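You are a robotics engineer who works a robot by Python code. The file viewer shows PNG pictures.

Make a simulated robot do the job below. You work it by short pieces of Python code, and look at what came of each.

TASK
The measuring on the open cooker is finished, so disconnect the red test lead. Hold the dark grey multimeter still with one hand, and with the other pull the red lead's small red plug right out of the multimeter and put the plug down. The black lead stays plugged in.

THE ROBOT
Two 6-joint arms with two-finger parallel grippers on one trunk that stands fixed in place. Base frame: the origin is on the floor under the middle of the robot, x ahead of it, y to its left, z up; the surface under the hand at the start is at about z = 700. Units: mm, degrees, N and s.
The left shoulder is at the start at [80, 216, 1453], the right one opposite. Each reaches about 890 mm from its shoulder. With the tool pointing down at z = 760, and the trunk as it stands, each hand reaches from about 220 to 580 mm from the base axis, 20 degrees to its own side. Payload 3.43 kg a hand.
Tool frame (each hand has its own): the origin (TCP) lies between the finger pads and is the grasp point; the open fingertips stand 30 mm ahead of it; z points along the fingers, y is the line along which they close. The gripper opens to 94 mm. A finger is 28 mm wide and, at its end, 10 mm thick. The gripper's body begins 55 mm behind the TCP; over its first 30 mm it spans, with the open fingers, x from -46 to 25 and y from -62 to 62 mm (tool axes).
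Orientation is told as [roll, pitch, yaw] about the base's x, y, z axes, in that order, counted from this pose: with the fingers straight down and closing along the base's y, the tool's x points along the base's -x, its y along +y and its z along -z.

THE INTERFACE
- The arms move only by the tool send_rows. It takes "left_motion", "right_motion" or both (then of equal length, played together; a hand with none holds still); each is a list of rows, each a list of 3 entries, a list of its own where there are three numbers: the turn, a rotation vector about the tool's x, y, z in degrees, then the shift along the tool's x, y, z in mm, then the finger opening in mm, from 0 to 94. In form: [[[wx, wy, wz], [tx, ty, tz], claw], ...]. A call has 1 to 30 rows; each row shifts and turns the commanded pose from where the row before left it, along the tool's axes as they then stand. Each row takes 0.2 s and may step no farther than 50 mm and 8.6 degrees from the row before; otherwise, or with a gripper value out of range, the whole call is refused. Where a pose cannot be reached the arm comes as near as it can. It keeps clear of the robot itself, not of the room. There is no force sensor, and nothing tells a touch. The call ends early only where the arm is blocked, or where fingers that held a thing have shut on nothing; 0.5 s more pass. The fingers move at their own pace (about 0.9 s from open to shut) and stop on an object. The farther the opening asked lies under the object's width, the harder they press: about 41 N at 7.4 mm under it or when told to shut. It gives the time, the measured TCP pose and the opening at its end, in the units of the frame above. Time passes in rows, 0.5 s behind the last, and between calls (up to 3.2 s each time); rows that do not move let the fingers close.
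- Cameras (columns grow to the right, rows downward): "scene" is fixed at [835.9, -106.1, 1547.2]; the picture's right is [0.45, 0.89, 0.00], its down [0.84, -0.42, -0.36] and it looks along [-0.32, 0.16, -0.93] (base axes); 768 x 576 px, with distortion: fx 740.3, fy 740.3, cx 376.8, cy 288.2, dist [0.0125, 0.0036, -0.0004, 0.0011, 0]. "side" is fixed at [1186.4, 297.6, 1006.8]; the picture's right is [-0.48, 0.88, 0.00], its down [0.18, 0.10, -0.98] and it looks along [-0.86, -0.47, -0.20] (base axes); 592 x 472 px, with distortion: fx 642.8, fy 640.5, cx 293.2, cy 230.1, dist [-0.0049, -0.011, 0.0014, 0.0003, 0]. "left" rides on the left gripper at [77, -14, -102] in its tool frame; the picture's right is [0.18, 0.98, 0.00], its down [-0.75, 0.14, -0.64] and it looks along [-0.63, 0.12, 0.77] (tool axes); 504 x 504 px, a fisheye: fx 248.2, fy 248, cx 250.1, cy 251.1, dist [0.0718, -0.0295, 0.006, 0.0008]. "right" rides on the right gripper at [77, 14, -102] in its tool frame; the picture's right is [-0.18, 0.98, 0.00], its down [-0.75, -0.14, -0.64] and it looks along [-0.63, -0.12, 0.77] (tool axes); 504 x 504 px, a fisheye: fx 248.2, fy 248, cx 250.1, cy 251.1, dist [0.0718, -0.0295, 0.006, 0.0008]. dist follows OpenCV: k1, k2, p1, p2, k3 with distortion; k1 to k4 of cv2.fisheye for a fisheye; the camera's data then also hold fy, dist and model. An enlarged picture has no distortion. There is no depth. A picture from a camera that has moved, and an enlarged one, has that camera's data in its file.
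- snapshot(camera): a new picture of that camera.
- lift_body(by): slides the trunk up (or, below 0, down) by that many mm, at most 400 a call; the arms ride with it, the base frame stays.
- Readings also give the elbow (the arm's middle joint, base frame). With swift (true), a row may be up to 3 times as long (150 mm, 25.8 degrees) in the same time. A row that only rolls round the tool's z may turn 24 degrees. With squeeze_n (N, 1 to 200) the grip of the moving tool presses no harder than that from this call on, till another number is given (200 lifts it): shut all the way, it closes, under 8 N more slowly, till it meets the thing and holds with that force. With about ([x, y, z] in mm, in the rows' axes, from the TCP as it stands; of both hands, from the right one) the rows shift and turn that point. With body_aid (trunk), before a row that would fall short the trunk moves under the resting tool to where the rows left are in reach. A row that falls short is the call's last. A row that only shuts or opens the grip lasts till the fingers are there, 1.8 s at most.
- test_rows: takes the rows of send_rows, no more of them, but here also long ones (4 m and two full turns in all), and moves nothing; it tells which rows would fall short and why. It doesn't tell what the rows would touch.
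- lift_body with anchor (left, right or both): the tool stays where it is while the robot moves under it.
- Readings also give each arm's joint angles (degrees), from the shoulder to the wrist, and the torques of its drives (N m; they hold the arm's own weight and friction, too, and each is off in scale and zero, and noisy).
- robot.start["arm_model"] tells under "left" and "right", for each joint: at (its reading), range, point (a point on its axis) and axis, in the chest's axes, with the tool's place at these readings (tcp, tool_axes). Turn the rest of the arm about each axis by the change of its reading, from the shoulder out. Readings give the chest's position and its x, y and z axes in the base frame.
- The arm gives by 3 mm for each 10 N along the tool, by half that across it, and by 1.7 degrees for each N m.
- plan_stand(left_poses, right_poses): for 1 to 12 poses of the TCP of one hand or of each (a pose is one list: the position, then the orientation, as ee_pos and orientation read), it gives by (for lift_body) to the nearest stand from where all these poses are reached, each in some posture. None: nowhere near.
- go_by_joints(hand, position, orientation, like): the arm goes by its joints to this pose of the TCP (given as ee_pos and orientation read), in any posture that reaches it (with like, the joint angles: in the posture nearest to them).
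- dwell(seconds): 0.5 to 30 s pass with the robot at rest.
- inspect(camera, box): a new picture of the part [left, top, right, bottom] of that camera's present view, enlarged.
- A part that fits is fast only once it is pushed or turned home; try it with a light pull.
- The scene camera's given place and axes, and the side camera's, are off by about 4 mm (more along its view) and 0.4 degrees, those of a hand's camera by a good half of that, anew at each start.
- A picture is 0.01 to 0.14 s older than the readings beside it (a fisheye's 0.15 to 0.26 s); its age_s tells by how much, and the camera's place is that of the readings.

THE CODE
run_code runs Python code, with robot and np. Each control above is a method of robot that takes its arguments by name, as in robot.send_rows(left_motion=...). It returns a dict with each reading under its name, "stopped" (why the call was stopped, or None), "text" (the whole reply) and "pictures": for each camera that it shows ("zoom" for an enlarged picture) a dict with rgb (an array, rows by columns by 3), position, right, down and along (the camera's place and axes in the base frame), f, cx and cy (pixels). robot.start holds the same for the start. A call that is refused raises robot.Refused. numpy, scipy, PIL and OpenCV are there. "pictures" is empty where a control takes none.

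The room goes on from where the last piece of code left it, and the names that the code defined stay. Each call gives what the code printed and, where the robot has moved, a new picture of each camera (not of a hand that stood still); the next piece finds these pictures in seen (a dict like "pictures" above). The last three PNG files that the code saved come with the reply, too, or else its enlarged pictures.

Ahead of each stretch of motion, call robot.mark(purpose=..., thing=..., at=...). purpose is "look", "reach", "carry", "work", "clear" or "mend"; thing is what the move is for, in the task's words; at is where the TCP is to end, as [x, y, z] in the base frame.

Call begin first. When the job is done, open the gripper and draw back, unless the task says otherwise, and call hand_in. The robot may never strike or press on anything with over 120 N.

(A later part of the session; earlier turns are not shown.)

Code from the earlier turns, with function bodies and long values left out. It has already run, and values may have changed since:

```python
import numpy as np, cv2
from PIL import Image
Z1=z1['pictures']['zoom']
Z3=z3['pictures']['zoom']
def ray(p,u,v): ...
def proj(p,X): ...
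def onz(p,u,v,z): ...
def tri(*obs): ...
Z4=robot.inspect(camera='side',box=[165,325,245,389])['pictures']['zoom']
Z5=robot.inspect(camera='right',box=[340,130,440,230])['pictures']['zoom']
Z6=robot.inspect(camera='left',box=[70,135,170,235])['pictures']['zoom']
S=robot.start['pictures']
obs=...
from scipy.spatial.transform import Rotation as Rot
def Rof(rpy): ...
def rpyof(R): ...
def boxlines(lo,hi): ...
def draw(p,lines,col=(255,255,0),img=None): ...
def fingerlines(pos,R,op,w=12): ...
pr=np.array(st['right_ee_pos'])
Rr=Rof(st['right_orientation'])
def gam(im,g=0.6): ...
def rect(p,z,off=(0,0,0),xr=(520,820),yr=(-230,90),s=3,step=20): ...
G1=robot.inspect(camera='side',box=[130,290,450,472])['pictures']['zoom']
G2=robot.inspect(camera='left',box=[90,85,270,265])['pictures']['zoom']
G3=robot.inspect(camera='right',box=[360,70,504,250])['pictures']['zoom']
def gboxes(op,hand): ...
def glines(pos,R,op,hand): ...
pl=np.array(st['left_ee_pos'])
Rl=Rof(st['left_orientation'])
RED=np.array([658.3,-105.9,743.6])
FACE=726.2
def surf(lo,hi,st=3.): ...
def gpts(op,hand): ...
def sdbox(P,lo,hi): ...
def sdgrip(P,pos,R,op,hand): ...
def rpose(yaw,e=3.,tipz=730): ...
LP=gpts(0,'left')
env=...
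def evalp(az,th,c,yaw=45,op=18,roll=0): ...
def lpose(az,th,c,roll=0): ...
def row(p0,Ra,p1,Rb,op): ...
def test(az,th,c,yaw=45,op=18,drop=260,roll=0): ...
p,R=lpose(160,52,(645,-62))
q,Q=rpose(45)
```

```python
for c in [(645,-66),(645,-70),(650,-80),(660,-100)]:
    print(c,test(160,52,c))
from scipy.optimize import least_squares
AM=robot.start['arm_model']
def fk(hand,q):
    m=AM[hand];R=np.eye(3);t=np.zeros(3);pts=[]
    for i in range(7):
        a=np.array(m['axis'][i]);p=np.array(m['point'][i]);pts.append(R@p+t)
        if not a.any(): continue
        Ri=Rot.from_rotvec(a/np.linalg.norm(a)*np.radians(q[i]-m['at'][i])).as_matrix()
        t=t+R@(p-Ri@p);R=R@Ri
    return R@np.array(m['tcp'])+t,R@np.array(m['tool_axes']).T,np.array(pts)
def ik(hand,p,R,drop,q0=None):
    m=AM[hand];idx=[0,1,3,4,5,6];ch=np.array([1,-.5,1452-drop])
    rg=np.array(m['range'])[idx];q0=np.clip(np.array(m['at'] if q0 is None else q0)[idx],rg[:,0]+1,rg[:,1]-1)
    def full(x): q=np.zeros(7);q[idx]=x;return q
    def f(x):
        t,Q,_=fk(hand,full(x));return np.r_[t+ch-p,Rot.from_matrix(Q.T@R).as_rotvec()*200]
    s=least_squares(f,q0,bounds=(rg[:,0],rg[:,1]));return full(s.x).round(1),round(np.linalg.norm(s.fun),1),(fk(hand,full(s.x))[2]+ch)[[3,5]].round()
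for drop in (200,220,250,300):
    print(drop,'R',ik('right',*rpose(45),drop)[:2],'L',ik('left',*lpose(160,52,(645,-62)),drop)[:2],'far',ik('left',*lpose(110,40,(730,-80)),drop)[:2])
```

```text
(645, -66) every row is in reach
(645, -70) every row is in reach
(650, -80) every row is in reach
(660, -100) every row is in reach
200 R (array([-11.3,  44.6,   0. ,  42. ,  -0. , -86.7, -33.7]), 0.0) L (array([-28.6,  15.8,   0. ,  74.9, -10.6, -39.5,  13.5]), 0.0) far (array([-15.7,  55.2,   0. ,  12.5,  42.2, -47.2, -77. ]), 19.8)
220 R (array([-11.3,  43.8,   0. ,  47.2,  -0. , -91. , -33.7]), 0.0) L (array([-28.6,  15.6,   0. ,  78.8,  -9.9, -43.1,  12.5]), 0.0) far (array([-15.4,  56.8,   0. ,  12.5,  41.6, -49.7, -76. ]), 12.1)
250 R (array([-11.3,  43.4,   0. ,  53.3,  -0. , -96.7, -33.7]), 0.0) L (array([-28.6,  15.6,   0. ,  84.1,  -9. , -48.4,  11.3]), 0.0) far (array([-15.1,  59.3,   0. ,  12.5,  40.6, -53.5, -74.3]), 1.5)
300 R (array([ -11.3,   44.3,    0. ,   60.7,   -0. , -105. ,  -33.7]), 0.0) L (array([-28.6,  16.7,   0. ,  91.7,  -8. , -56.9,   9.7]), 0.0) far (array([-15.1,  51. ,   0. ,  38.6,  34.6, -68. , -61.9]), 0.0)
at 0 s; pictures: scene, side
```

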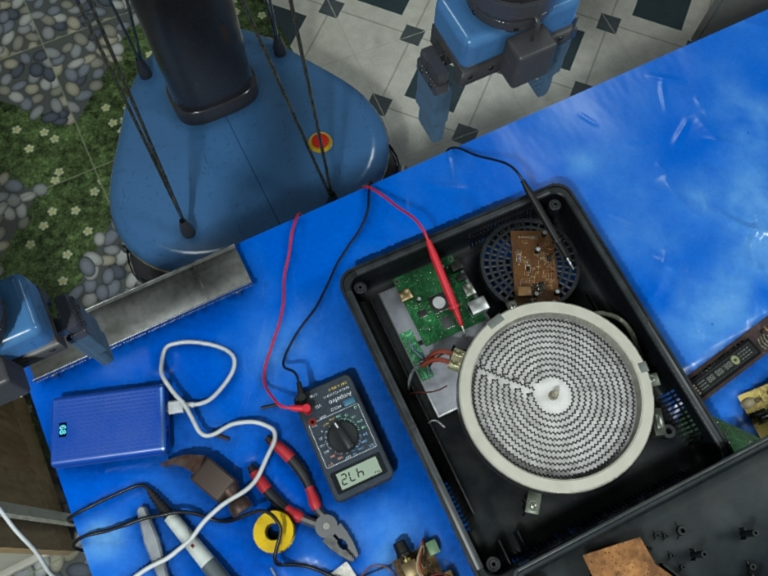

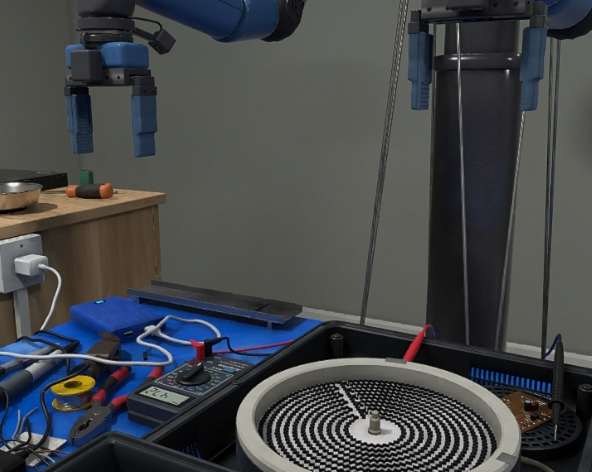

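```python
def lpose(az,th,c,roll=90):
    R=Rof([0,-th,az-180])@Rot.from_euler('z',roll,degrees=True).as_matrix()
    e=np.array([0,10. if R[2,1]<0 else -10.,30])
    p=np.array([c[0],c[1],FACE])-R@e;return p,R
def rpose(yaw,e=4.,tipz=730):
    R=Rof([0,0,yaw]);p=RED-R[:,0]*(12.3-e);p[2]=tipz+30;return p,R
env['table']=([400,-400,600],[900,400,704])
print(lpose(180,60,(645,-65))[1])
for az in (170,175,180,185):
    for th in (52,56,60,64):
        print(az,th,evalp(az,th,(646,-65),38,18,90),ik('left',*lpose(az,th,(646,-65)),190))
print('red probe tail',tri((G2,392,186),(G3,405,270),(G1,540,212)))
print('red probe tip',tri((G2,376,316),(G3,296,376)))
print('red cable at edge',onz(G3,288,102,702),onz(G3,428,72,702))
```

```text
[[-0.    0.5   0.87]
 [ 1.    0.    0.  ]
 [-0.    0.87 -0.5 ]]
170 52 (3.4, (2.1, 'body'), {'cooker': 9.7, 'hold': 12.1, 'black': 19.5, 'knob': 24.6, 'table': 22.2}) (array([-32.6,  17.8,   0. ,  69.9, -27.4, -41.3, -54.3]), 0.0, array([[204., 136., 929.],
       [470., -34., 879.]]))
170 56 (4.3, (8.1, 'body'), {'cooker': 7.6, 'hold': 12.9, 'black': 19.5, 'knob': 25.9, 'table': 22.2}) (array([-33.1,  16.5,   0. ,  69.5, -32.9, -36.9, -49.2]), 0.0, array([[197., 140., 925.],
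       [460., -32., 866.]]))
170 60 (5.1, (14.6, 'body'), {'cooker': 5.1, 'hold': 13.7, 'black': 19.5, 'knob': 27.2, 'table': 22.2}) (array([-33.6,  15.4,   0. ,  68.5, -40. , -32.7, -42.4]), 0.0, array([[191., 142., 923.],
       [450., -31., 852.]]))
170 64 (6.1, (21.1, 'body'), {'cooker': 4.2, 'hold': 14.4, 'black': 19.5, 'knob': 28.6, 'table': 22.2}) (array([-34. ,  14.7,   0. ,  67. , -49.4, -28.9, -33.4]), 0.0, array([[186., 144., 921.],
       [442., -29., 838.]]))
175 52 (3.4, (0.0, 'body'), {'cooker': 17.7, 'hold': 12.8, 'black': 20.2, 'knob': 25.1, 'table': 22.2}) (array([-34.4,  19.1,   0. ,  68. , -33.7, -44.2, -45.4]), 0.0, array([[207., 129., 932.],
       [468., -49., 879.]]))
175 56 (4.2, (6.4, 'body'), {'cooker': 16.6, 'hold': 13.7, 'black': 20.2, 'knob': 26.3, 'table': 22.2}) (array([-35. ,  17.9,   0. ,  67.5, -39.7, -40.4, -39.8]), 0.0, array([[201., 131., 929.],
       [457., -49., 866.]]))
175 60 (5.0, (13.1, 'body'), {'cooker': 15.2, 'hold': 14.6, 'black': 20.2, 'knob': 27.7, 'table': 22.2}) (array([-35.6,  16.9,   0. ,  66.4, -47.1, -37. , -32.9]), 0.0, array([[195., 133., 926.],
       [448., -48., 852.]]))
175 64 (5.8, (19.6, 'body'), {'cooker': 6.8, 'hold': 15.4, 'black': 20.2, 'knob': 29.0, 'table': 22.2}) (array([-36.1,  16.3,   0. ,  64.7, -56.1, -34. , -24.2]), 0.0, array([[191., 134., 925.],
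       [440., -47., 838.]]))
180 52 (3.5, (0.4, 'body'), {'cooker': 26.0, 'hold': 13.6, 'black': 19.0, 'knob': 25.2, 'table': 22.2}) (array([-36. ,  20.7,   0. ,  65.6, -38.9, -47.4, -37.3]), 0.0, array([[212., 120., 936.],
       [467., -65., 879.]]))
180 56 (4.2, (5.6, 'body'), {'cooker': 23.4, 'hold': 14.6, 'black': 19.0, 'knob': 26.5, 'table': 22.2}) (array([-36.7,  19.6,   0. ,  64.9, -45.1, -44.3, -31.7]), 0.0, array([[206., 122., 933.],
       [457., -65., 866.]]))
180 60 (5.0, (12.1, 'body'), {'cooker': 15.2, 'hold': 15.5, 'black': 19.0, 'knob': 27.8, 'table': 22.2}) (array([-37.4,  18.8,   0. ,  63.6, -52.4, -41.6, -24.9]), 0.0, array([[201., 123., 931.],
       [447., -65., 852.]]))
180 64 (5.7, (18.5, 'body'), {'cooker': 6.8, 'hold': 16.3, 'black': 19.0, 'knob': 29.1, 'table': 22.2}) (array([-38. ,  18.3,   0. ,  61.8, -60.8, -39.3, -16.9]), 0.0, array([[198., 124., 930.],
       [439., -65., 838.]]))
185 52 (3.8, (-1.5, 'body'), {'cooker': 31.4, 'hold': 13.4, 'black': 16.8, 'knob': 24.2, 'table': 22.2}) (array([-37.4,  22.6,   0. ,  62.6, -43.2, -50.9, -30. ]), 0.0, array([[219., 110., 942.],
       [468., -81., 879.]]))
185 56 (4.4, (4.5, 'body'), {'cooker': 23.4, 'hold': 14.4, 'black': 16.8, 'knob': 25.5, 'table': 22.2}) (array([-38.2,  21.7,   0. ,  61.7, -49.4, -48.4, -24.5]), 0.0, array([[213., 111., 939.],
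       [457., -82., 866.]]))
185 60 (5.0, (11.1, 'body'), {'cooker': 15.6, 'hold': 15.2, 'black': 16.8, 'knob': 26.8, 'table': 22.2}) (array([-39. ,  21. ,   0. ,  60.2, -56.4, -46.2, -18.1]), 0.0, array([[209., 112., 937.],
       [448., -82., 852.]]))
185 64 (5.7, (17.6, 'body'), {'cooker': 9.0, 'hold': 16.1, 'black': 16.8, 'knob': 28.1, 'table': 22.2}) (array([-39.7,  20.7,   0. ,  58.1, -64.2, -44.6, -10.7]), 0.0, array([[206., 111., 936.],
       [440., -83., 838.]]))
red probe tail (array([546.4, 104.4, 755.8]), [1.2, 2.4, 1.9])
red probe tip (array([648.8, 100.4, 714.7]), [2.9, 2.9])
red cable at edge [419.08 -18.51 702.  ] [425.18  83.45 702.  ]
at 0 s; pictures: none, as the robot has not moved
```

```python
from scipy.spatial.transform import Slerp
def ease(n,a=0.25):
    t=(np.arange(n)+.5)/n;v=np.minimum(1,np.minimum(t,1-t)/a) if n>2 else np.ones(n);return np.cumsum(v)/v.sum()
def path(A,B,n,a=0.25):
    sl=Slerp([0,1],Rot.from_matrix([A[1],B[1]]))
    return [(A[0]+(B[0]-A[0])*s,sl(min(s,1)).as_matrix(),A[2]+(B[2]-A[2])*min(s,1)) for s in ease(n,a)]
def rows(A,P):
    out=[]
    for B in P: out.append(row(A[0],A[1],B[0],B[1],np.clip(B[2],0,94)));A=B
    return out
cmd={'left':(pl,Rl,94.),'right':(pr,Rr,94.)}
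def show(r):
    for k in ('stopped','left_ee_pos','left_orientation','left_opening','left_joint torques','right_ee_pos','right_orientation','right_opening','right_joint torques','chest position'): print(k,r.get(k))
def go(left=None,right=None,test=False,**kw):
    a={}
    if left: a['left_motion']=rows(cmd['left'],left)
    if right: a['right_motion']=rows(cmd['right'],right)
    if test: return robot.test_rows(**a)['text']
    r=robot.send_rows(**a,**kw)
    if left: cmd['left']=left[-1]
    if right: cmd['right']=right[-1]
    show(r);return r
def gap(L,Rt):
    P=np.vstack(list(gpts(L[2],'left').values()))@L[1].T+L[0]
    return round(min(sdgrip(P,Rt[0],Rt[1],Rt[2],'right').values()),1)
DROP=190
pL,RL=lpose(175,61,(646,-64));pR,RR=rpose(38)
Lh=(pL+[-10,10,30+DROP],RL,0.);Rh=(pR+[0,0,38+DROP],RR,18.)
PL=path(cmd['left'],Lh,17,.2);PR=path(cmd['right'],Rh,17,.3)
PL=[(p,R,0.) for p,R,_ in PL];PR=[(p,R,18.) for p,R,_ in PR]
print([gap(a,b) for a,b in zip(PL,PR)],max(np.linalg.norm(r[0]) for r in rows(cmd['left'],PL)))
t=go(PL,PR,test=True);print(t)
if 'every row' in t and min(gap(a,b) for a,b in zip(PL,PR))>12:
    robot.mark(purpose='reach',thing='multimeter (left hand) and red plug (right hand)',at=Rh[0].tolist())
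    r=go(PL,PR);print(r['text']);print(Lh[0],rpyof(RL),Rh[0])
```

```text
[332.1, 318.6, 296.3, 266.3, 235.2, 205.2, 179.2, 156.2, 130.4, 105.9, 85.1, 65.0, 47.2, 39.4, 27.8, 23.3, 20.0] 7.97520809360595
every row is in reach
stopped None
left_ee_pos [614.8, -51.6, 968.7]
left_orientation [61.1, -0.1, -95.3]
left_opening 0.0
left_joint torques [1.25, 17.97, 0.5, 7.64, -0.48, 0.58, -0.02]
right_ee_pos [665.6, -102.8, 988.0]
right_orientation [0.2, 0.1, 37.9]
right_opening 18.1
right_joint torques [-0.16, 20.47, -0.5, 6.83, -0.03, -0.05, -0.07]
chest position [1.1, -0.7, 1453.1]
time_s: 3.9
left_ee_pos: [614.8, -51.6, 968.7]
left_orientation: [61.1, -0.1, -95.3]
left_opening: 0.0
left_joint angles: [-35.1, 13.2, 0.0, 76.3, -42.3, -40.3, -39.6]
left_joint torques: [1.25, 17.97, 0.5, 7.64, -0.48, 0.58, -0.02]
left_elbow: [177.2, 147.5, 1111.1]
right_ee_pos: [665.6, -102.8, 988.0]
right_orientation: [0.2, 0.1, 37.9]
right_opening: 18.1
right_joint angles: [-10.9, 43.8, 0.0, 48.6, 0.1, -92.4, -27.0]
right_joint torques: [-0.16, 20.47, -0.5, 6.83, -0.03, -0.05, -0.07]
right_elbow: [354.0, -161.1, 1220.4]
left joints allow a turn about the tool's z of: [130.0, -210.0]
right joints allow a turn about the tool's z of: [200.0, -140.0]
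trunk travel left (down, up): [-785.0, 55.0]
chest position: [1.1, -0.7, 1453.1]
chest axes: [[1.0, 0.0, -0.0004], [0.0, 1.0, -0.0002], [0.0004, 0.0002, 1.0]]
[614.69 -52.14 969.49] [ 61.   0. -95.] [ 664.84 -100.79  988.  ]
at 4 s; pictures: scene, right, left, side
```

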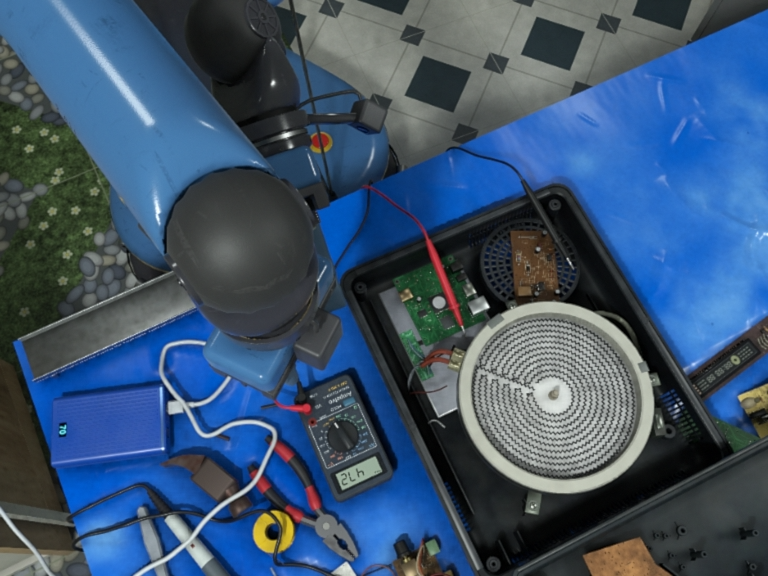

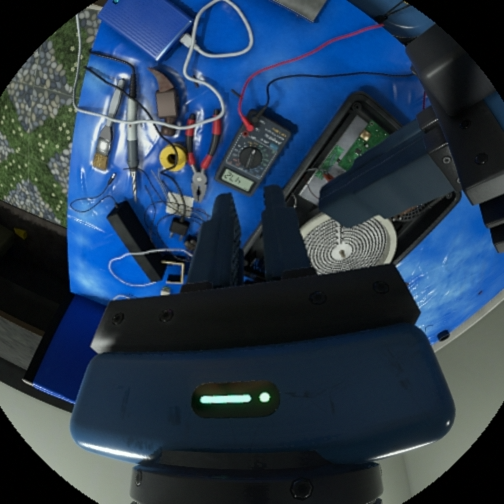

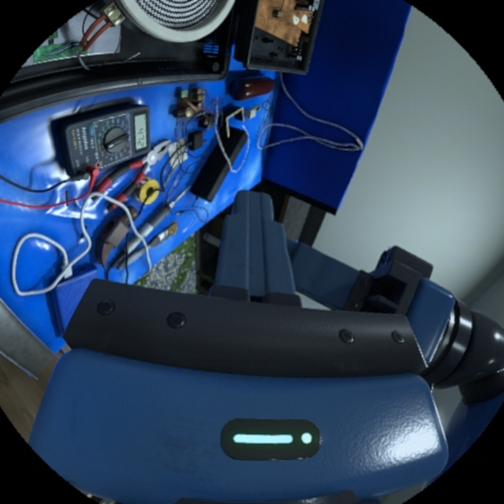

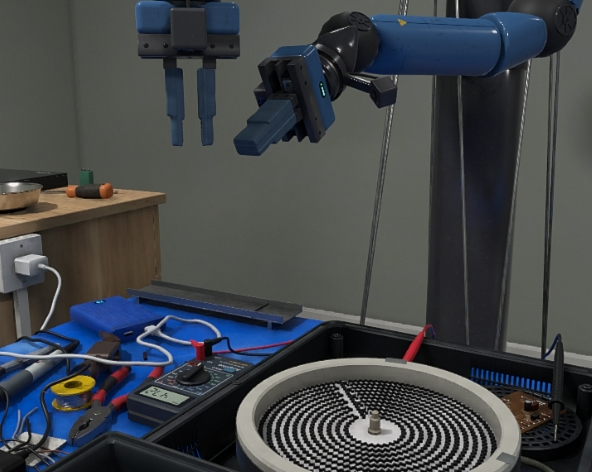

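```python
def zoomat(cam,X,half,pics=None):
    p=(pics or seen)[cam] if cam in (pics or seen) else robot.snapshot(camera=cam)['pictures'][cam]
    u,v=proj(p,X)[0];H,W=p['rgb'].shape[:2];hx=half*W/H
    u=np.clip(u,hx,W-hx);v=np.clip(v,half,H-half)
    return robot.inspect(camera=cam,box=[int(u-hx),int(v-half),int(u+hx),int(v+half)])['pictures']['zoom']
A=cmd['right']
print(go(right=[(A[0]+np.array([-2,2,-1.6])*i,A[1],18) for i in range(1,15)],test=True))
A=cmd['left']
print(go(left=[(A[0]-np.array([-2,2,-1.6])*i,A[1],0) for i in range(1,15)],test=True))
H1=zoomat('right',[665,-90,730],42);H2=zoomat('left',[665,-90,730],50);H3=zoomat('side',[620,-70,1000],100)
```

```text
every row is in reach
every row is in reach
at 4 s; pictures: scene, side, 030_zoom.png, 031_zoom.png, 032_zoom.png
```

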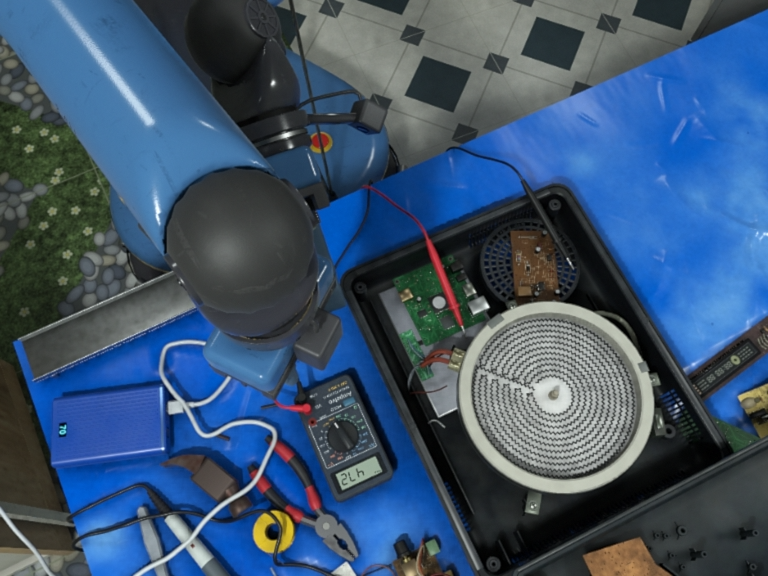

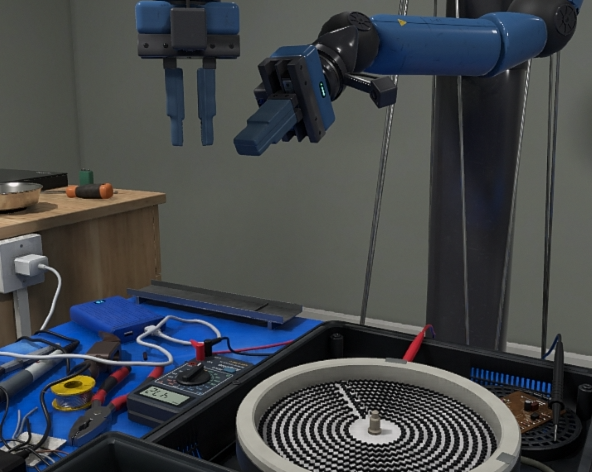

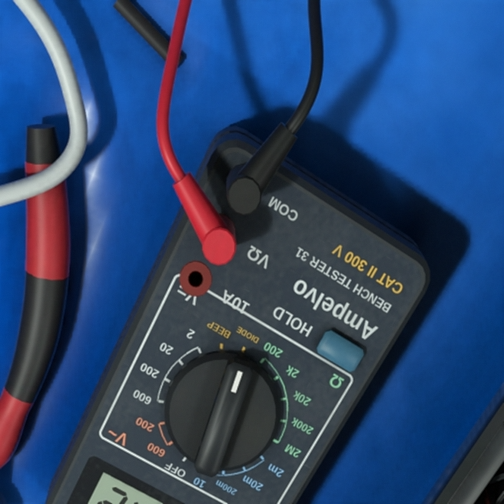

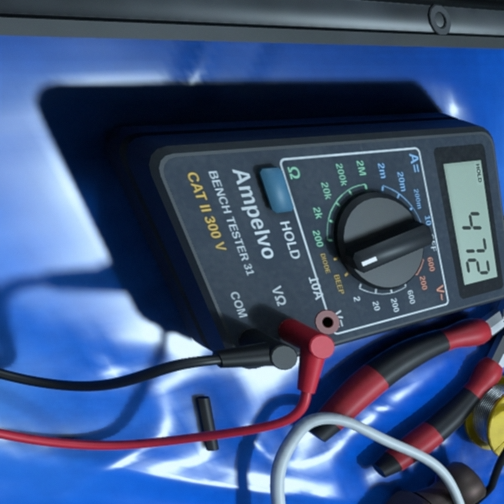

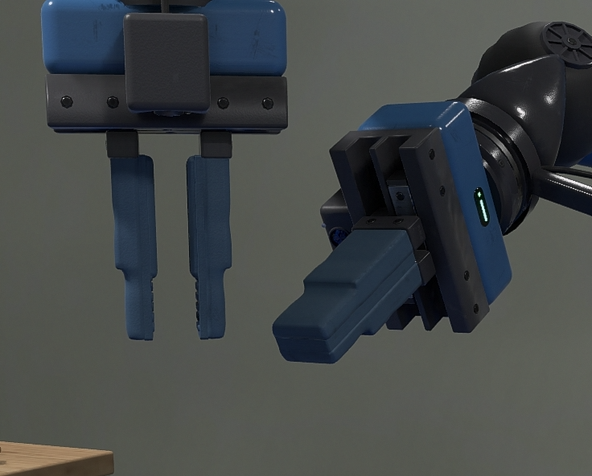

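```python
new={'red top':[(H1,218,245),(H2,321,346)],'black top':[(H1,243,195),(H2,284,357)],'10A':[(H1,196,277),(H2,328,321)],'hold':[(H1,341,349),(H2,277,191)]}
for k in new: print(k,tri(*new[k]),tri(*(new[k]+obs[k][2:])))
X=tri(*(new['red top']+obs['red top'][2:]))[0]
if np.linalg.norm(X-RED)<5:
    robot.mark(purpose='reach',thing='multimeter (left hand) and red plug (right hand)',at=(Rh[0]-[0,0,DROP]).tolist())
    r=robot.lift_body(by=-DROP);show(r)
    for h in cmd: cmd[h]=(cmd[h][0]-[0,0,DROP],cmd[h][1],cmd[h][2])
    print(cmd['left'][0],cmd['right'][0])
```

```text
red top (array([ 660. , -103.7,  738.5]), [1.1, 1.1]) (array([ 659.1, -104.4,  741.7]), [1.6, 2.2, 0.5, 2.3])
black top (array([ 646.5, -103.3,  738.5]), [1.2, 1.2]) (array([ 645.8, -104.4,  741.4]), [1.9, 2.3, 0.8, 2.6])
10A (array([ 673.4, -103.7,  722.5]), [0.7, 0.7]) (array([ 672.7, -104.9,  725.4]), [1.4, 2.2, 0.9, 2.6])
hold (array([671.1, -57.4, 723.9]), [0.5, 0.5]) (array([670.5, -58.7, 726.6]), [1.0, 2.0, 0.7, 2.0])
stopped None
left_ee_pos [615.0, -51.4, 780.4]
left_orientation [61.1, -0.2, -95.2]
left_opening 0.0
left_joint torques [1.04, 18.91, 0.33, 6.97, -0.73, 0.64, 0.04]
right_ee_pos [666.0, -102.4, 798.1]
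right_orientation [0.2, 0.0, 37.7]
right_opening 18.1
right_joint torques [-0.34, 21.07, -0.62, 6.24, -0.02, 0.12, -0.07]
chest position [-0.2, -0.0, 1263.0]
[614.69 -52.14 779.49] [ 664.84 -100.79  798.  ]
at 7 s; pictures: scene, right, left, side
```

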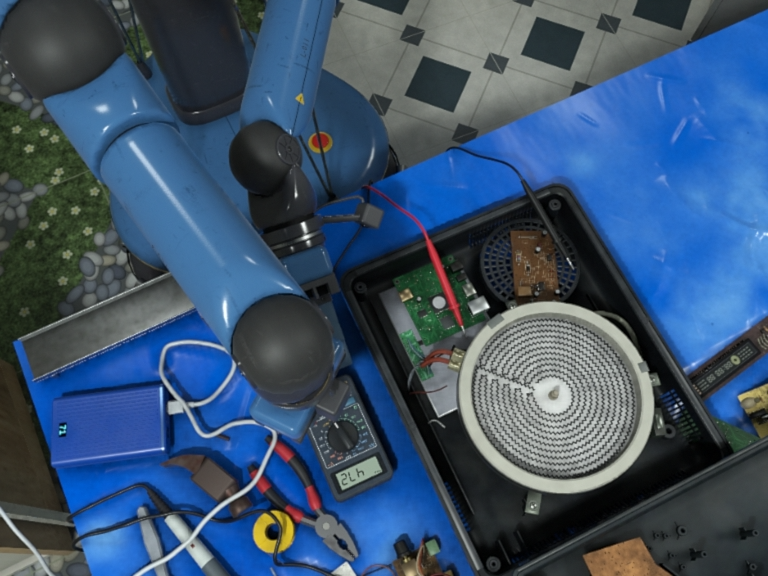

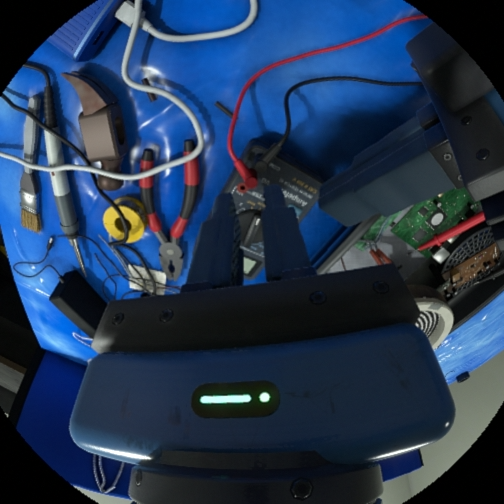

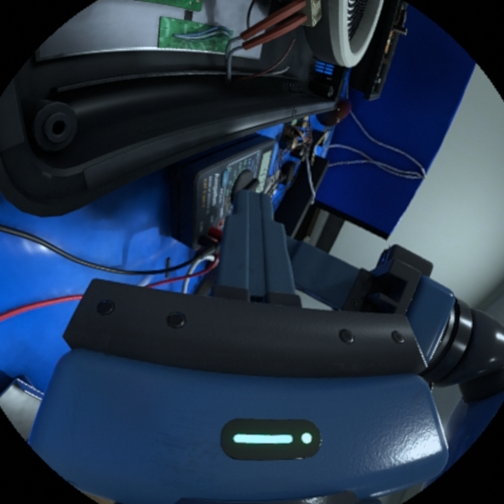

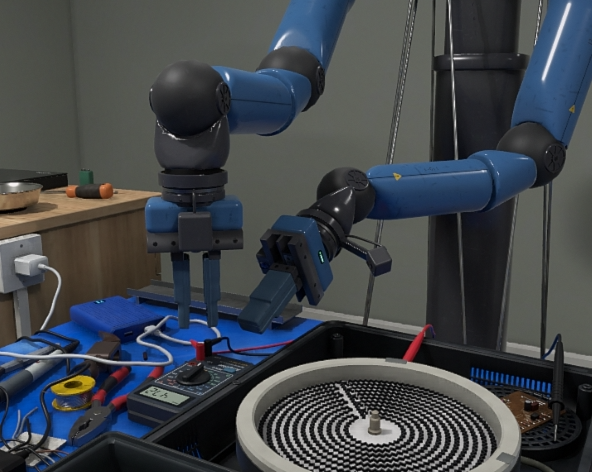

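```python
rh=r
J1=zoomat('right',[658,-98,738],48);J2=zoomat('left',[655,-80,730],55);J3=zoomat('side',[655,-85,750],45)
for n,J in zip('abc',(J1,J2,J3)):
    im=Image.fromarray(gam(J['rgb'],.65));im.resize((im.width*2,im.height*2),Image.BICUBIC).save(n+'.png')
```

```text
at 7 s; pictures: a.png, b.png, c.png
```

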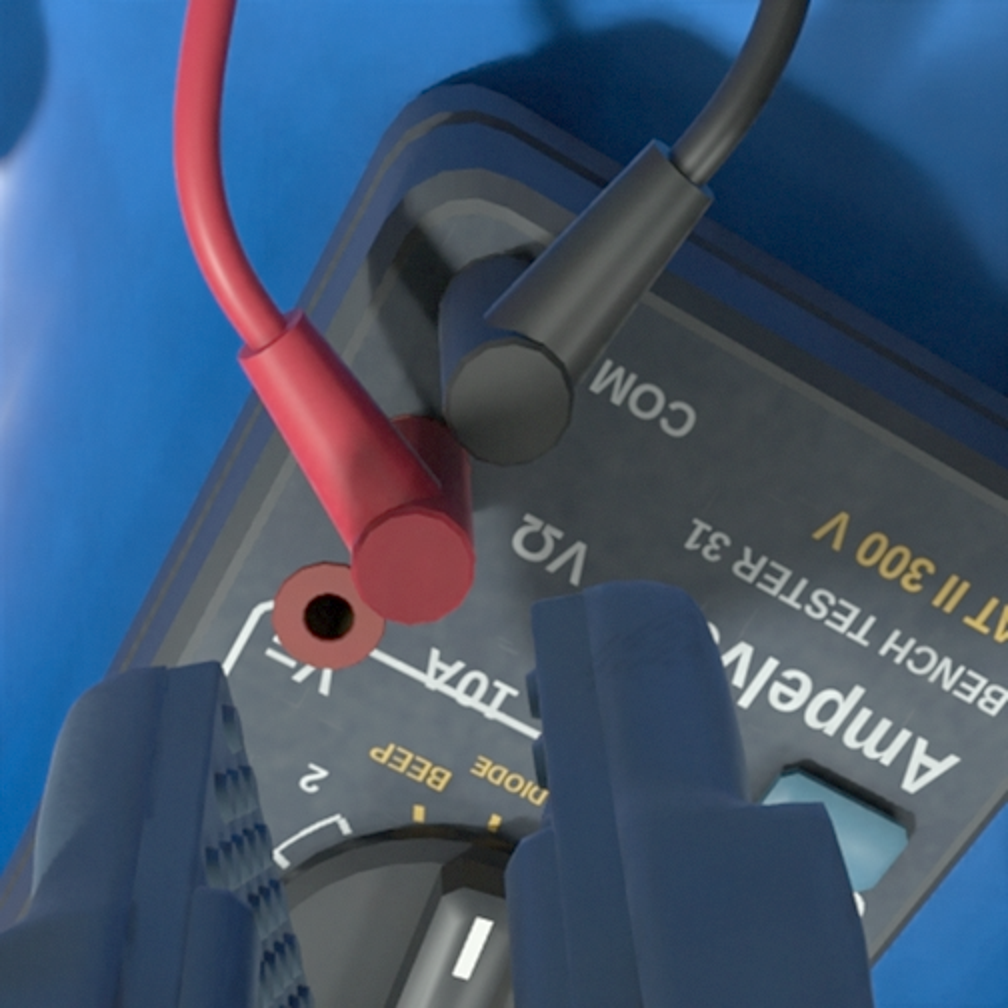

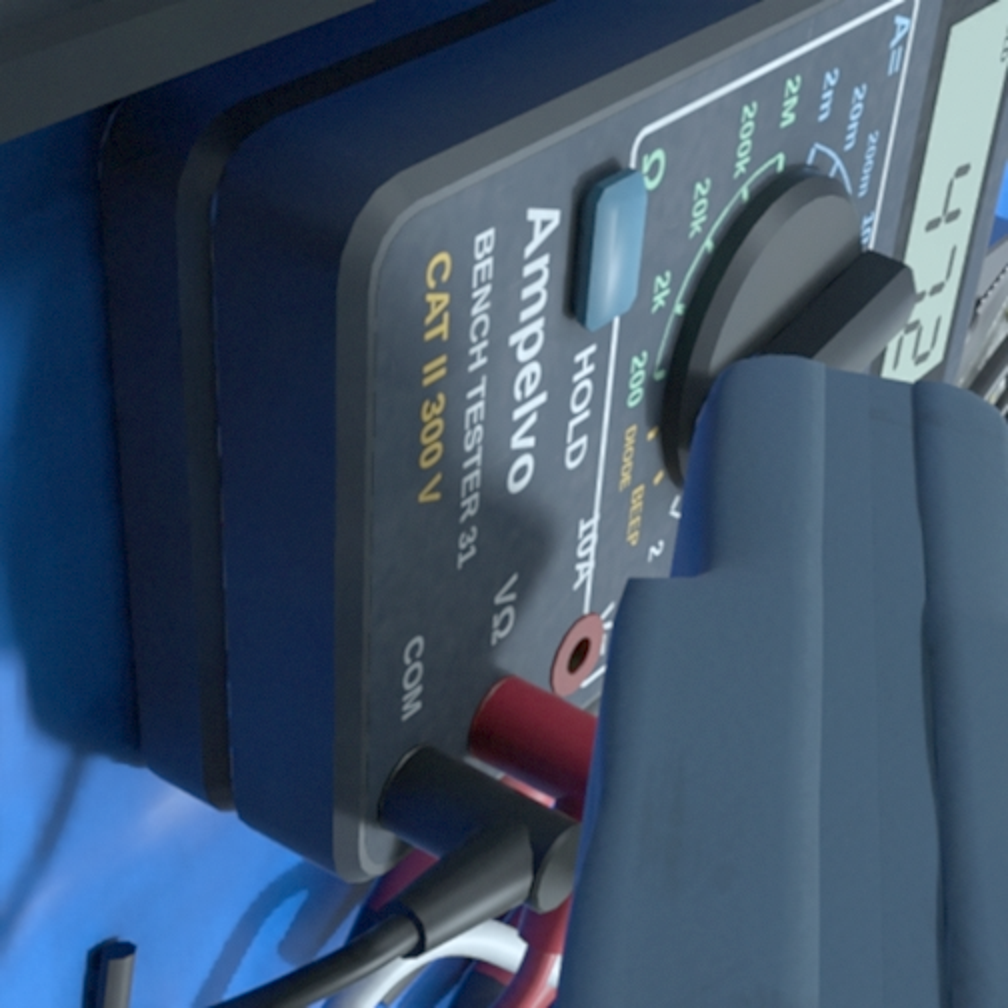

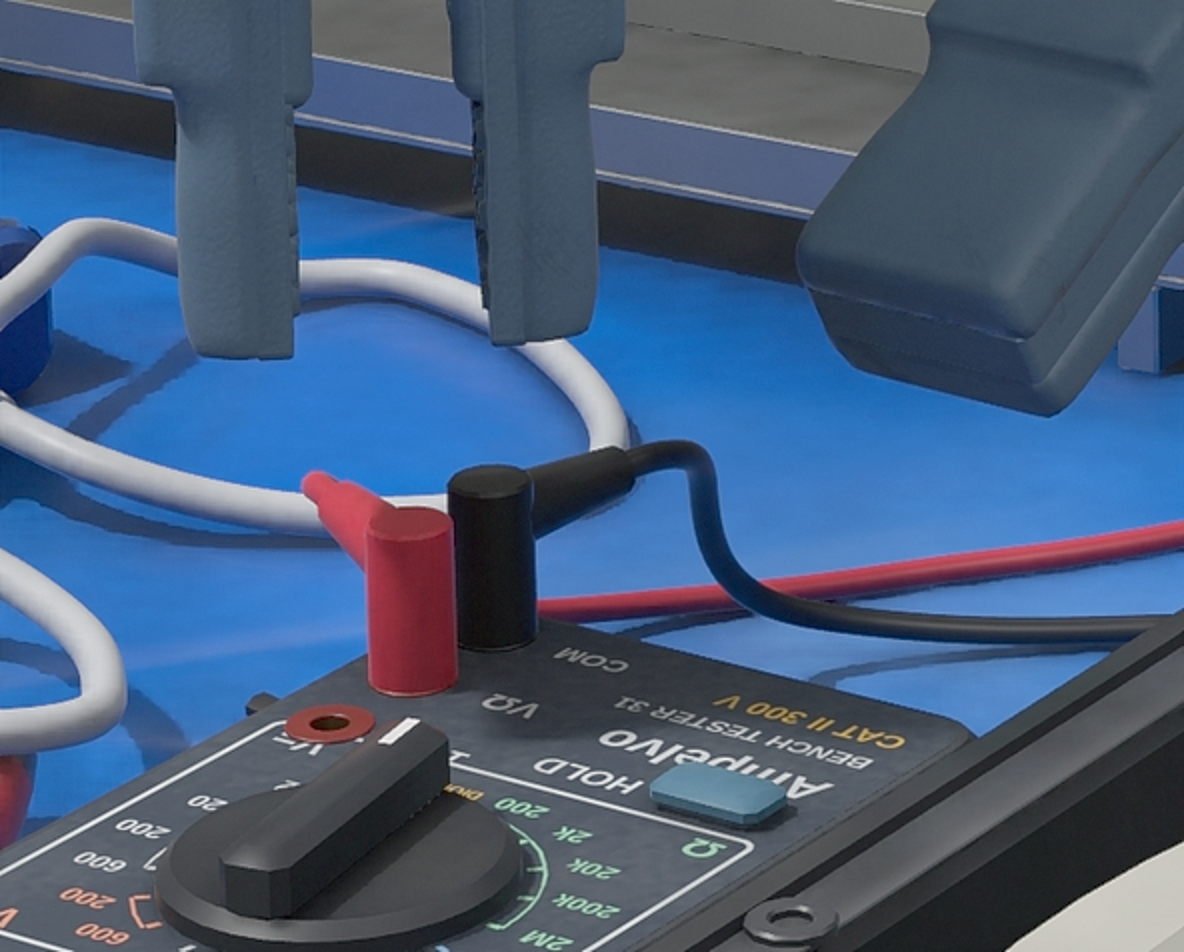

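```python
def h2(J,u,v): return (J,(u-.5)/2,(v-.5)/2)
O={k:obs[k]+new.get(k,[]) for k in obs}
O['red top']+=[h2(J1,413,566),h2(J3,410,522)]
O['black top']+=[h2(J1,509,402),h2(J3,490,480)]
O['10A']+=[h2(J1,328,616),h2(J2,578,656),h2(J3,330,723)]
O['mark']+=[h2(J1,473,948),h2(J3,399,731),(H1,236,382),(H2,370,261)]
O['hold']+=[h2(J2,620,247),h2(J3,720,785)]
O['comO']=[h2(J1,649,405),h2(J2,412,676),h2(J3,596,661),(Z3,448,219),(H1,285,209),(H2,238,303)]
O['V']=[h2(J1,825,514),h2(J2,440,493),(Z3,555,171),(H1,334,245),(H2,224,245)]
# picture -> (camera, pose group)
grp={id(Z1):('scene',None),id(Z3):('scene',None),id(Z4):('side',None),id(J3):('side',None),id(Z5):('right','r0'),id(Z6):('left','l0'),id(H1):('right','r1'),id(H2):('left','l1'),id(J1):('right','r2'),id(J2):('left','l2')}
cams=['scene','side','right','left'];gs=['r0','l0','r1','l1','r2','l2'];names=list(O)
prm=np.array(rh['right_ee_pos']);Rrm=Rof(rh['right_orientation'])
plm=np.array(rh['left_ee_pos']);Rlm=Rof(rh['left_orientation'])
def adj(p,d):
    A=np.stack([p['right'],p['down'],p['along']],1);B=A@Rot.from_rotvec(np.radians(d[3:])).as_matrix()
    q=dict(p);q['position']=p['position']+A@d[:3];q['right'],q['down'],q['along']=B.T;return q
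def unpack(x):
    C={c:x[6*i:6*i+6] for i,c in enumerate(cams)};G={g:x[24+6*i:30+6*i] for i,g in enumerate(gs)};G[None]=np.zeros(6)
    return C,G,{n:x[62+3*i:65+3*i] for i,n in enumerate(names)},x[60],x[61]
def res(x):
    C,G,X,w,dl=unpack(x);out=[]
    for n in names:
        for p,u,v in O[n]:
            c,g=grp[id(p)];out+=list((proj(adj(p,C[c]+G[g]),X[n])[0]-[u,v])/1.2)
    for (p,u,v),t in [(h2(J1,220,662),[w,-9.05-dl,30]),(h2(J1,533,601),[w,9.05+dl,30]),(h2(J3,293,358),[-w,-9.05-dl,30]),(h2(J3,494,346),[-w,9.05+dl,30])]:
        out+=list((proj(adj(p,C[grp[id(p)][0]]),prm+Rrm@t)[0]-[u,v])/1.5)
    p,u,v=h2(J2,872,375);out+=list((proj(adj(p,C['left']),plm+Rlm@[w,0,30])[0]-[u,v])/2)
    for c in cams: out+=list(C[c]/([3,3,5,.3,.3,.3] if c in('scene','side') else [1.8,1.8,2.5,.2,.2,.2]))
    for g in gs: out+=list(G[g]/[.4,.4,.4,.1,.1,.1])
    return np.array(out+[(w-12.3)/.5,(dl-.3)/.5])
x0=np.r_[np.zeros(60),12.3,.3,np.concatenate([tri(*O[n])[0] for n in names])]
s=least_squares(res,x0);C,G,X,w,dl=unpack(s.x)
print(s.cost,len(s.fun),w,dl);print(C)
for n in names: print(n,X[n],'in right tool',Rrm.T@(X[n]-prm))
J1a=adj(J1,C['right']+G['r2']);J2a=adj(J2,C['left']+G['l2'])
fz=X['V'][2]
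print('face edge',[onz(J2a,u/2,v/2,fz) for u,v in((375,280),(372,520),(370,780),(450,192),(800,8))])
print('relief end',onz(J1a,272/2,337/2,X['red top'][2]-4.5),'red rim',onz(J1a,352/2,570/2,X['red top'][2]),onz(J1a,474/2,562/2,X['red top'][2]))
print('hold near edge',onz(J2a,575/2,250/2,fz))
```

```text
61.76408368398435 176 12.348389396997971 0.8728105959495516
{'scene': array([ 0.39,  3.06, -2.45, -0.47, -0.01,  0.04]), 'side': array([-0.49, -0.18, -1.39, -0.12,  0.09,  0.05]), 'right': array([-0.33,  0.87, -3.75, -0.11, -0.2 ,  0.3 ]), 'left': array([ 0.83, -1.64,  5.5 ,  0.15,  0.05, -0.42])}
red top [ 660.75 -104.48  742.75] in right tool [ 5.43  1.37 55.35]
black top [ 647.38 -104.13  742.71] in right tool [15.79  9.83 55.43]
10A [ 674.41 -105.13  725.77] in right tool [-4.98 -7.55 72.3 ]
hold [672.11 -58.83 727.71] in right tool [-31.48  30.49  70.5 ]
mark [691.59 -83.18 736.13] in right tool [-32.    -0.65  61.97]
comO [647.91 -90.94 725.48] in right tool [ 7.3  19.88 72.69]
V [649.41 -73.28 726.04] in right tool [-4.69 32.94 72.18]
face edge [array([641.75, -50.37, 726.04]), array([641.36, -71.27, 726.04]), array([641.03, -98.9 , 726.04]), array([650.46, -46.64, 726.04]), array([702.18, -47.19, 726.04])]
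relief end [ 652.07 -119.92  738.25] red rim [ 663.16 -108.25  742.75] [ 658.66 -100.64  742.75]
hold near edge [667.88 -58.03 726.04]
at 7 s; pictures: none, as the robot has not moved
```

```python
RED=X['red top'].copy();BLK=X['black top'].copy();FACE=725.8
cmd['left']=(plm,Rlm,0.);cmd['right']=(prm,Rrm,18.)
pL,RL=lpose(175,61,(649,-62.5));pR,RR=rpose(38,e=3.9,tipz=729.5)
print(evalp(175,61,(649,-62.5),38,18,90))
La=(pL+[0,0,7],RL,0.);Lp=(pL+[1.3,0,-6.0],RL,0.)
PL=path(cmd['left'],La,4,.15)+path(La,Lp,5,.01)
PR=path(cmd['right'],(pR+[0,0,17.5],RR,18.),9)
print([gap(a,b) for a,b in zip(PL,PR)])
robot.mark(purpose='reach',thing='multimeter (hold it still)',at=pL.tolist())
r=go(PL,PR);print(pL,cmd['right'][0])
def jac(hand,q,tip=np.array([0,0,30.])):
    t,Q,_=fk(hand,q);p=t+Q@tip;J=[]
    for i in range(7):
        d=np.array(q,float);d[i]+=.01;t2,Q2,_=fk(hand,d);J.append((t2+Q2@tip-p)/np.radians(.01)/1000)
    return np.array(J)
def force(hand,r,r0):
    J=jac(hand,r[hand+'_joint angles']);dt=np.array(r[hand+'_joint torques'])-r0[hand+'_joint torques']
    return np.linalg.lstsq(J,dt,rcond=None)[0]
print('left force',force('left',r,rh))
```

```text
(5.7, (14.3, 'body'), {'cooker': 12.7, 'hold': 12.1, 'black': 23.0, 'knob': 25.2, 'table': 21.8})
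[18.8, 14.8, 12.1, 11.0, 10.4, 9.7, 9.1, 9.3, 10.7]
stopped None
left_ee_pos [629.5, -60.8, 747.9]
left_orientation [61.5, -0.1, -94.7]
left_opening 0.0
left_joint torques [-0.42, 11.55, 0.3, 2.87, 1.12, -0.09, 0.07]
right_ee_pos [666.2, -99.3, 777.8]
right_orientation [0.1, 0.0, 37.9]
right_opening 18.1
right_joint torques [-0.19, 21.55, -0.5, 6.67, -0.03, 0.0, -0.08]
chest position [-1.4, 0.7, 1263.7]
[627.69 -60.64 749.09] [667.37 -99.31 777.  ]
left force [-6.71  0.43 -6.67]
at 9 s; pictures: scene, right, left, side
```

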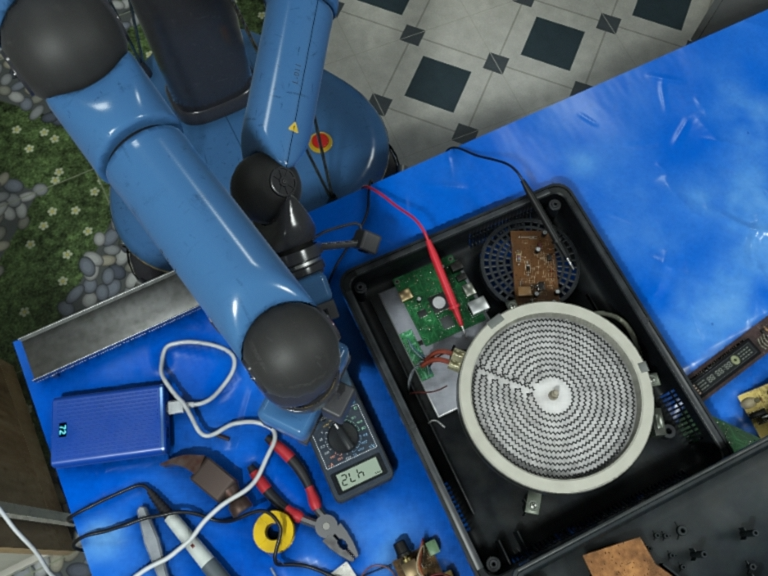

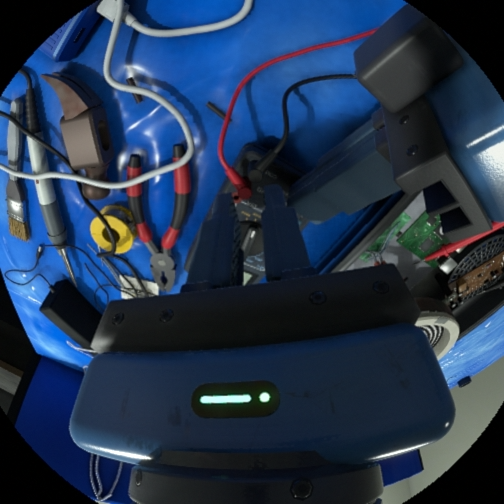

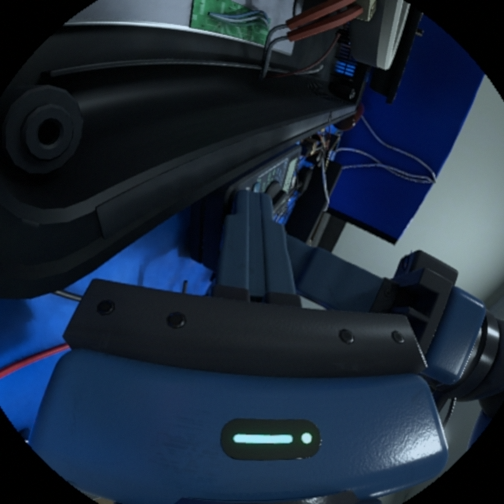

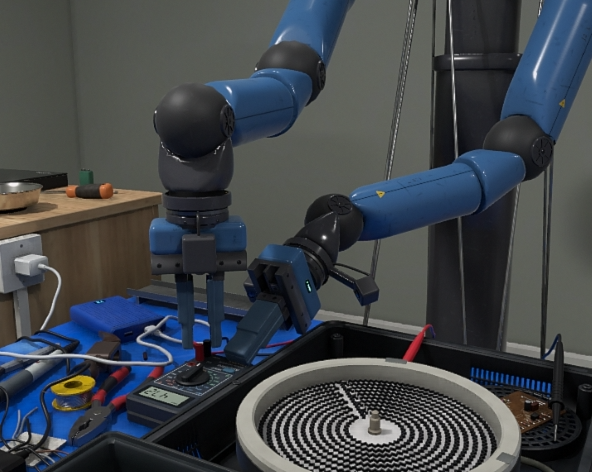

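```python
r3=r
def circ(c,rad=4.45):
    P=[c+rad*np.array([np.cos(a),np.sin(a),0]) for a in np.linspace(0,2*np.pi,25)];return list(zip(P[:-1],P[1:]))
def save2(n,im): im=Image.fromarray(im);im.resize((im.width*2,im.height*2),Image.BICUBIC).save(n+'.png')
K1=adj(zoomat('right',[660,-98,740],48),C['right']);K3=adj(zoomat('side',[655,-85,745],42),C['side'])
save2('a',draw(K1,circ(RED)+circ(BLK),img=gam(K1['rgb'],.55)));save2('b',draw(K3,circ(RED)+circ(BLK),img=gam(K3['rgb'],.65)))
print(jac('left',r3['left_joint angles']),np.array(r3['left_joint torques'])-rh['left_joint torques'])
```

```text
[[ 0.28  0.58  0.  ]
 [ 0.43 -0.31  0.63]
 [ 0.    0.    0.  ]
 [ 0.16 -0.11  0.49]
 [-0.06 -0.06 -0.1 ]
 [ 0.04 -0.21  0.1 ]
 [-0.    0.   -0.  ]] [-1.46 -7.36 -0.03 -4.1   1.85 -0.73  0.03]
at 9 s; pictures: a.png, b.png
```

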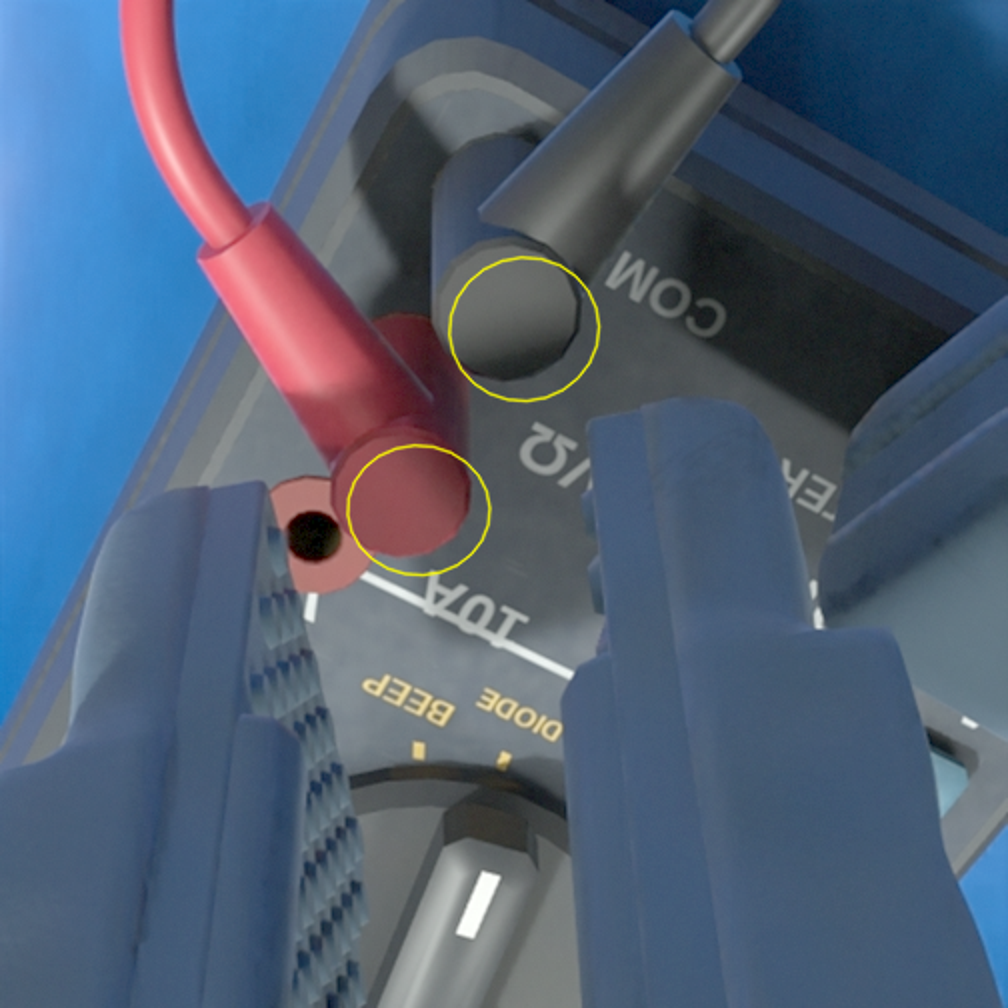

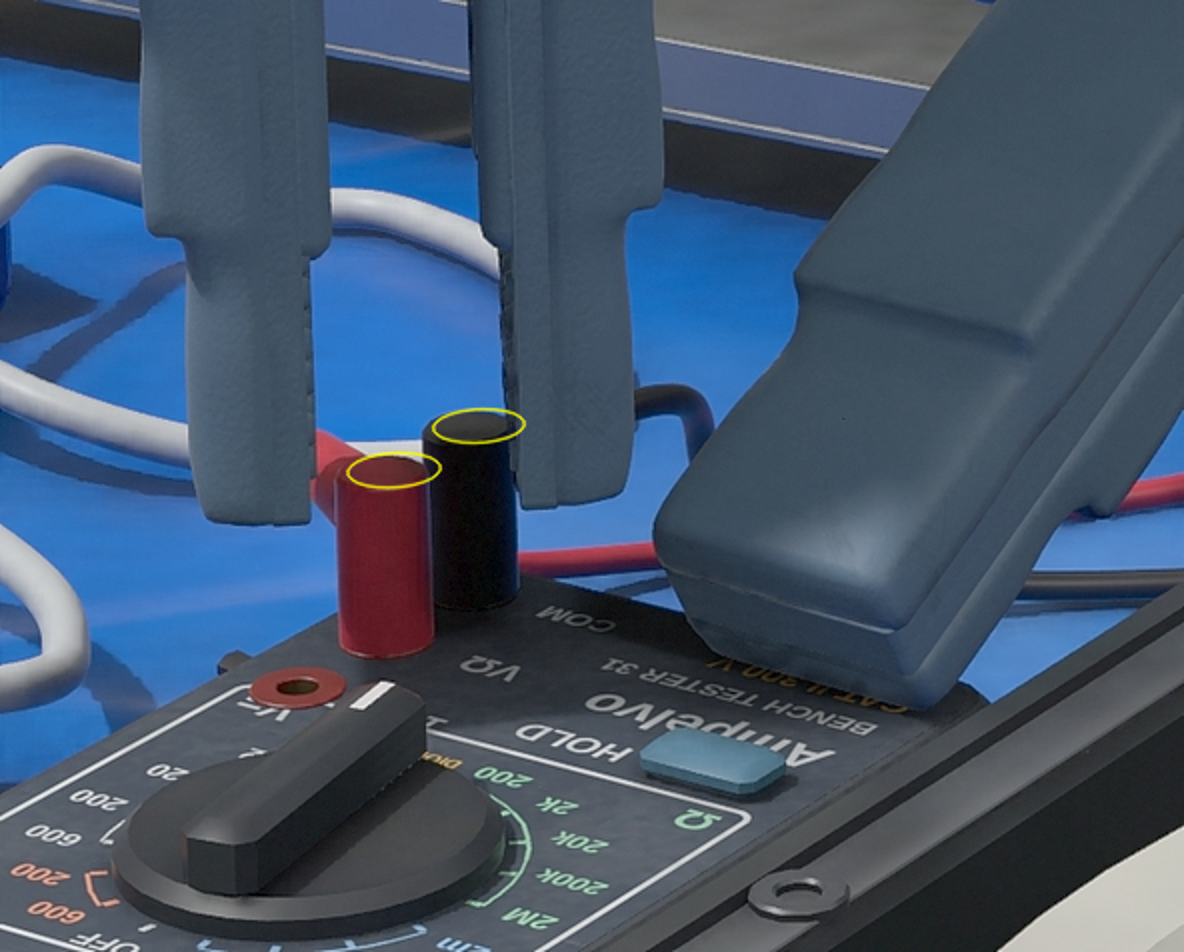

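```python
p3=np.array(r3['right_ee_pos']);R3=Rof(r3['right_orientation'])
J3a=adj(J3,C['side'])
print('meter shift (px in K3)',proj(K3,onz(*h2(J3a,330,723),725.8))*2+.5,(298,687))
print('side finger corners',proj(K3,[p3+R3@[-w,-9.05-dl,30],p3+R3@[-w,9.05+dl,30]])*2+.5,(310,524),(522,509))
print('hand finger corners',proj(K1,[p3+R3@[w,-9.05-dl,30],p3+R3@[w,9.05+dl,30]])*2+.5,(265,480),(589,419))
for n,a,b in(('red',(401,492),(385,471)),('blk',(508,310),(470,427)),('10A',(313,535),(298,687))):
    Y,e=tri(h2(K1,*a),h2(K3,*b));print(n,Y,e,R3.T@(Y-p3))
print('relief end',R3.T@(onz(*h2(K1,234,231),738.3)-p3))
```

```text
meter shift (px in K3) [[307.31 683.34]] (298, 687)
side finger corners [[298.57 504.55]
 [511.32 491.01]] (310, 524) (522, 509)
hand finger corners [[252.8  504.27]
 [578.73 445.98]] (265, 480) (589, 419)
red [ 660.3 -105.9  742.2] [0.0, 0.0] [ 8.71 -1.65 35.6 ]
blk [ 646.9 -105.4  742.1] [0.0, 0.0] [18.98  6.98 35.71]
10A [ 674.1 -106.5  724.9] [0.1, 0.1] [ -1.81 -10.63  52.88]
relief end [25.31 -8.47 39.49]
at 9 s; pictures: none, as the robot has not moved
```

```python
q=robot.snapshot(camera='right');print(q['text']);print([k for k in q])
def mount(P,p,R): return R.T@(P['position']-p),R.T@np.stack([P['right'],P['down'],P['along']],1)
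m0=mount(S['right'],pr,Rr);print(m0[0])
print(mount(J1,prm,Rrm)[0],mount(q['pictures']['right'],p3,R3)[0])
def toolof(P,hand='right'):
    A=np.stack([P['right'],P['down'],P['along']],1);R=A@m0[1].T
    return P['position']-R@np.array([77,14,-102.]),R
for P in (S['right'],H1,J1,q['pictures']['right']): p,R=toolof(P);print(p,rpyof(R))
```

```text
taken
['stopped', 'text', 'taken', 'pictures']
[  76.98   13.83 -103.5 ]
[  75.25   14.03 -102.65] [  75.67   14.98 -100.97]
[ 580.51 -292.86  964.51] [0.  0.  0.1]
[ 665.1  -100.85  987.84] [ 0.11  0.1  38.04]
[ 667.43 -101.17  798.84] [ 0.12 -0.05 37.86]
[666.67 -97.77 776.77] [-0.01  0.03 38.  ]
at 9 s; pictures: none, as the robot has not moved
```

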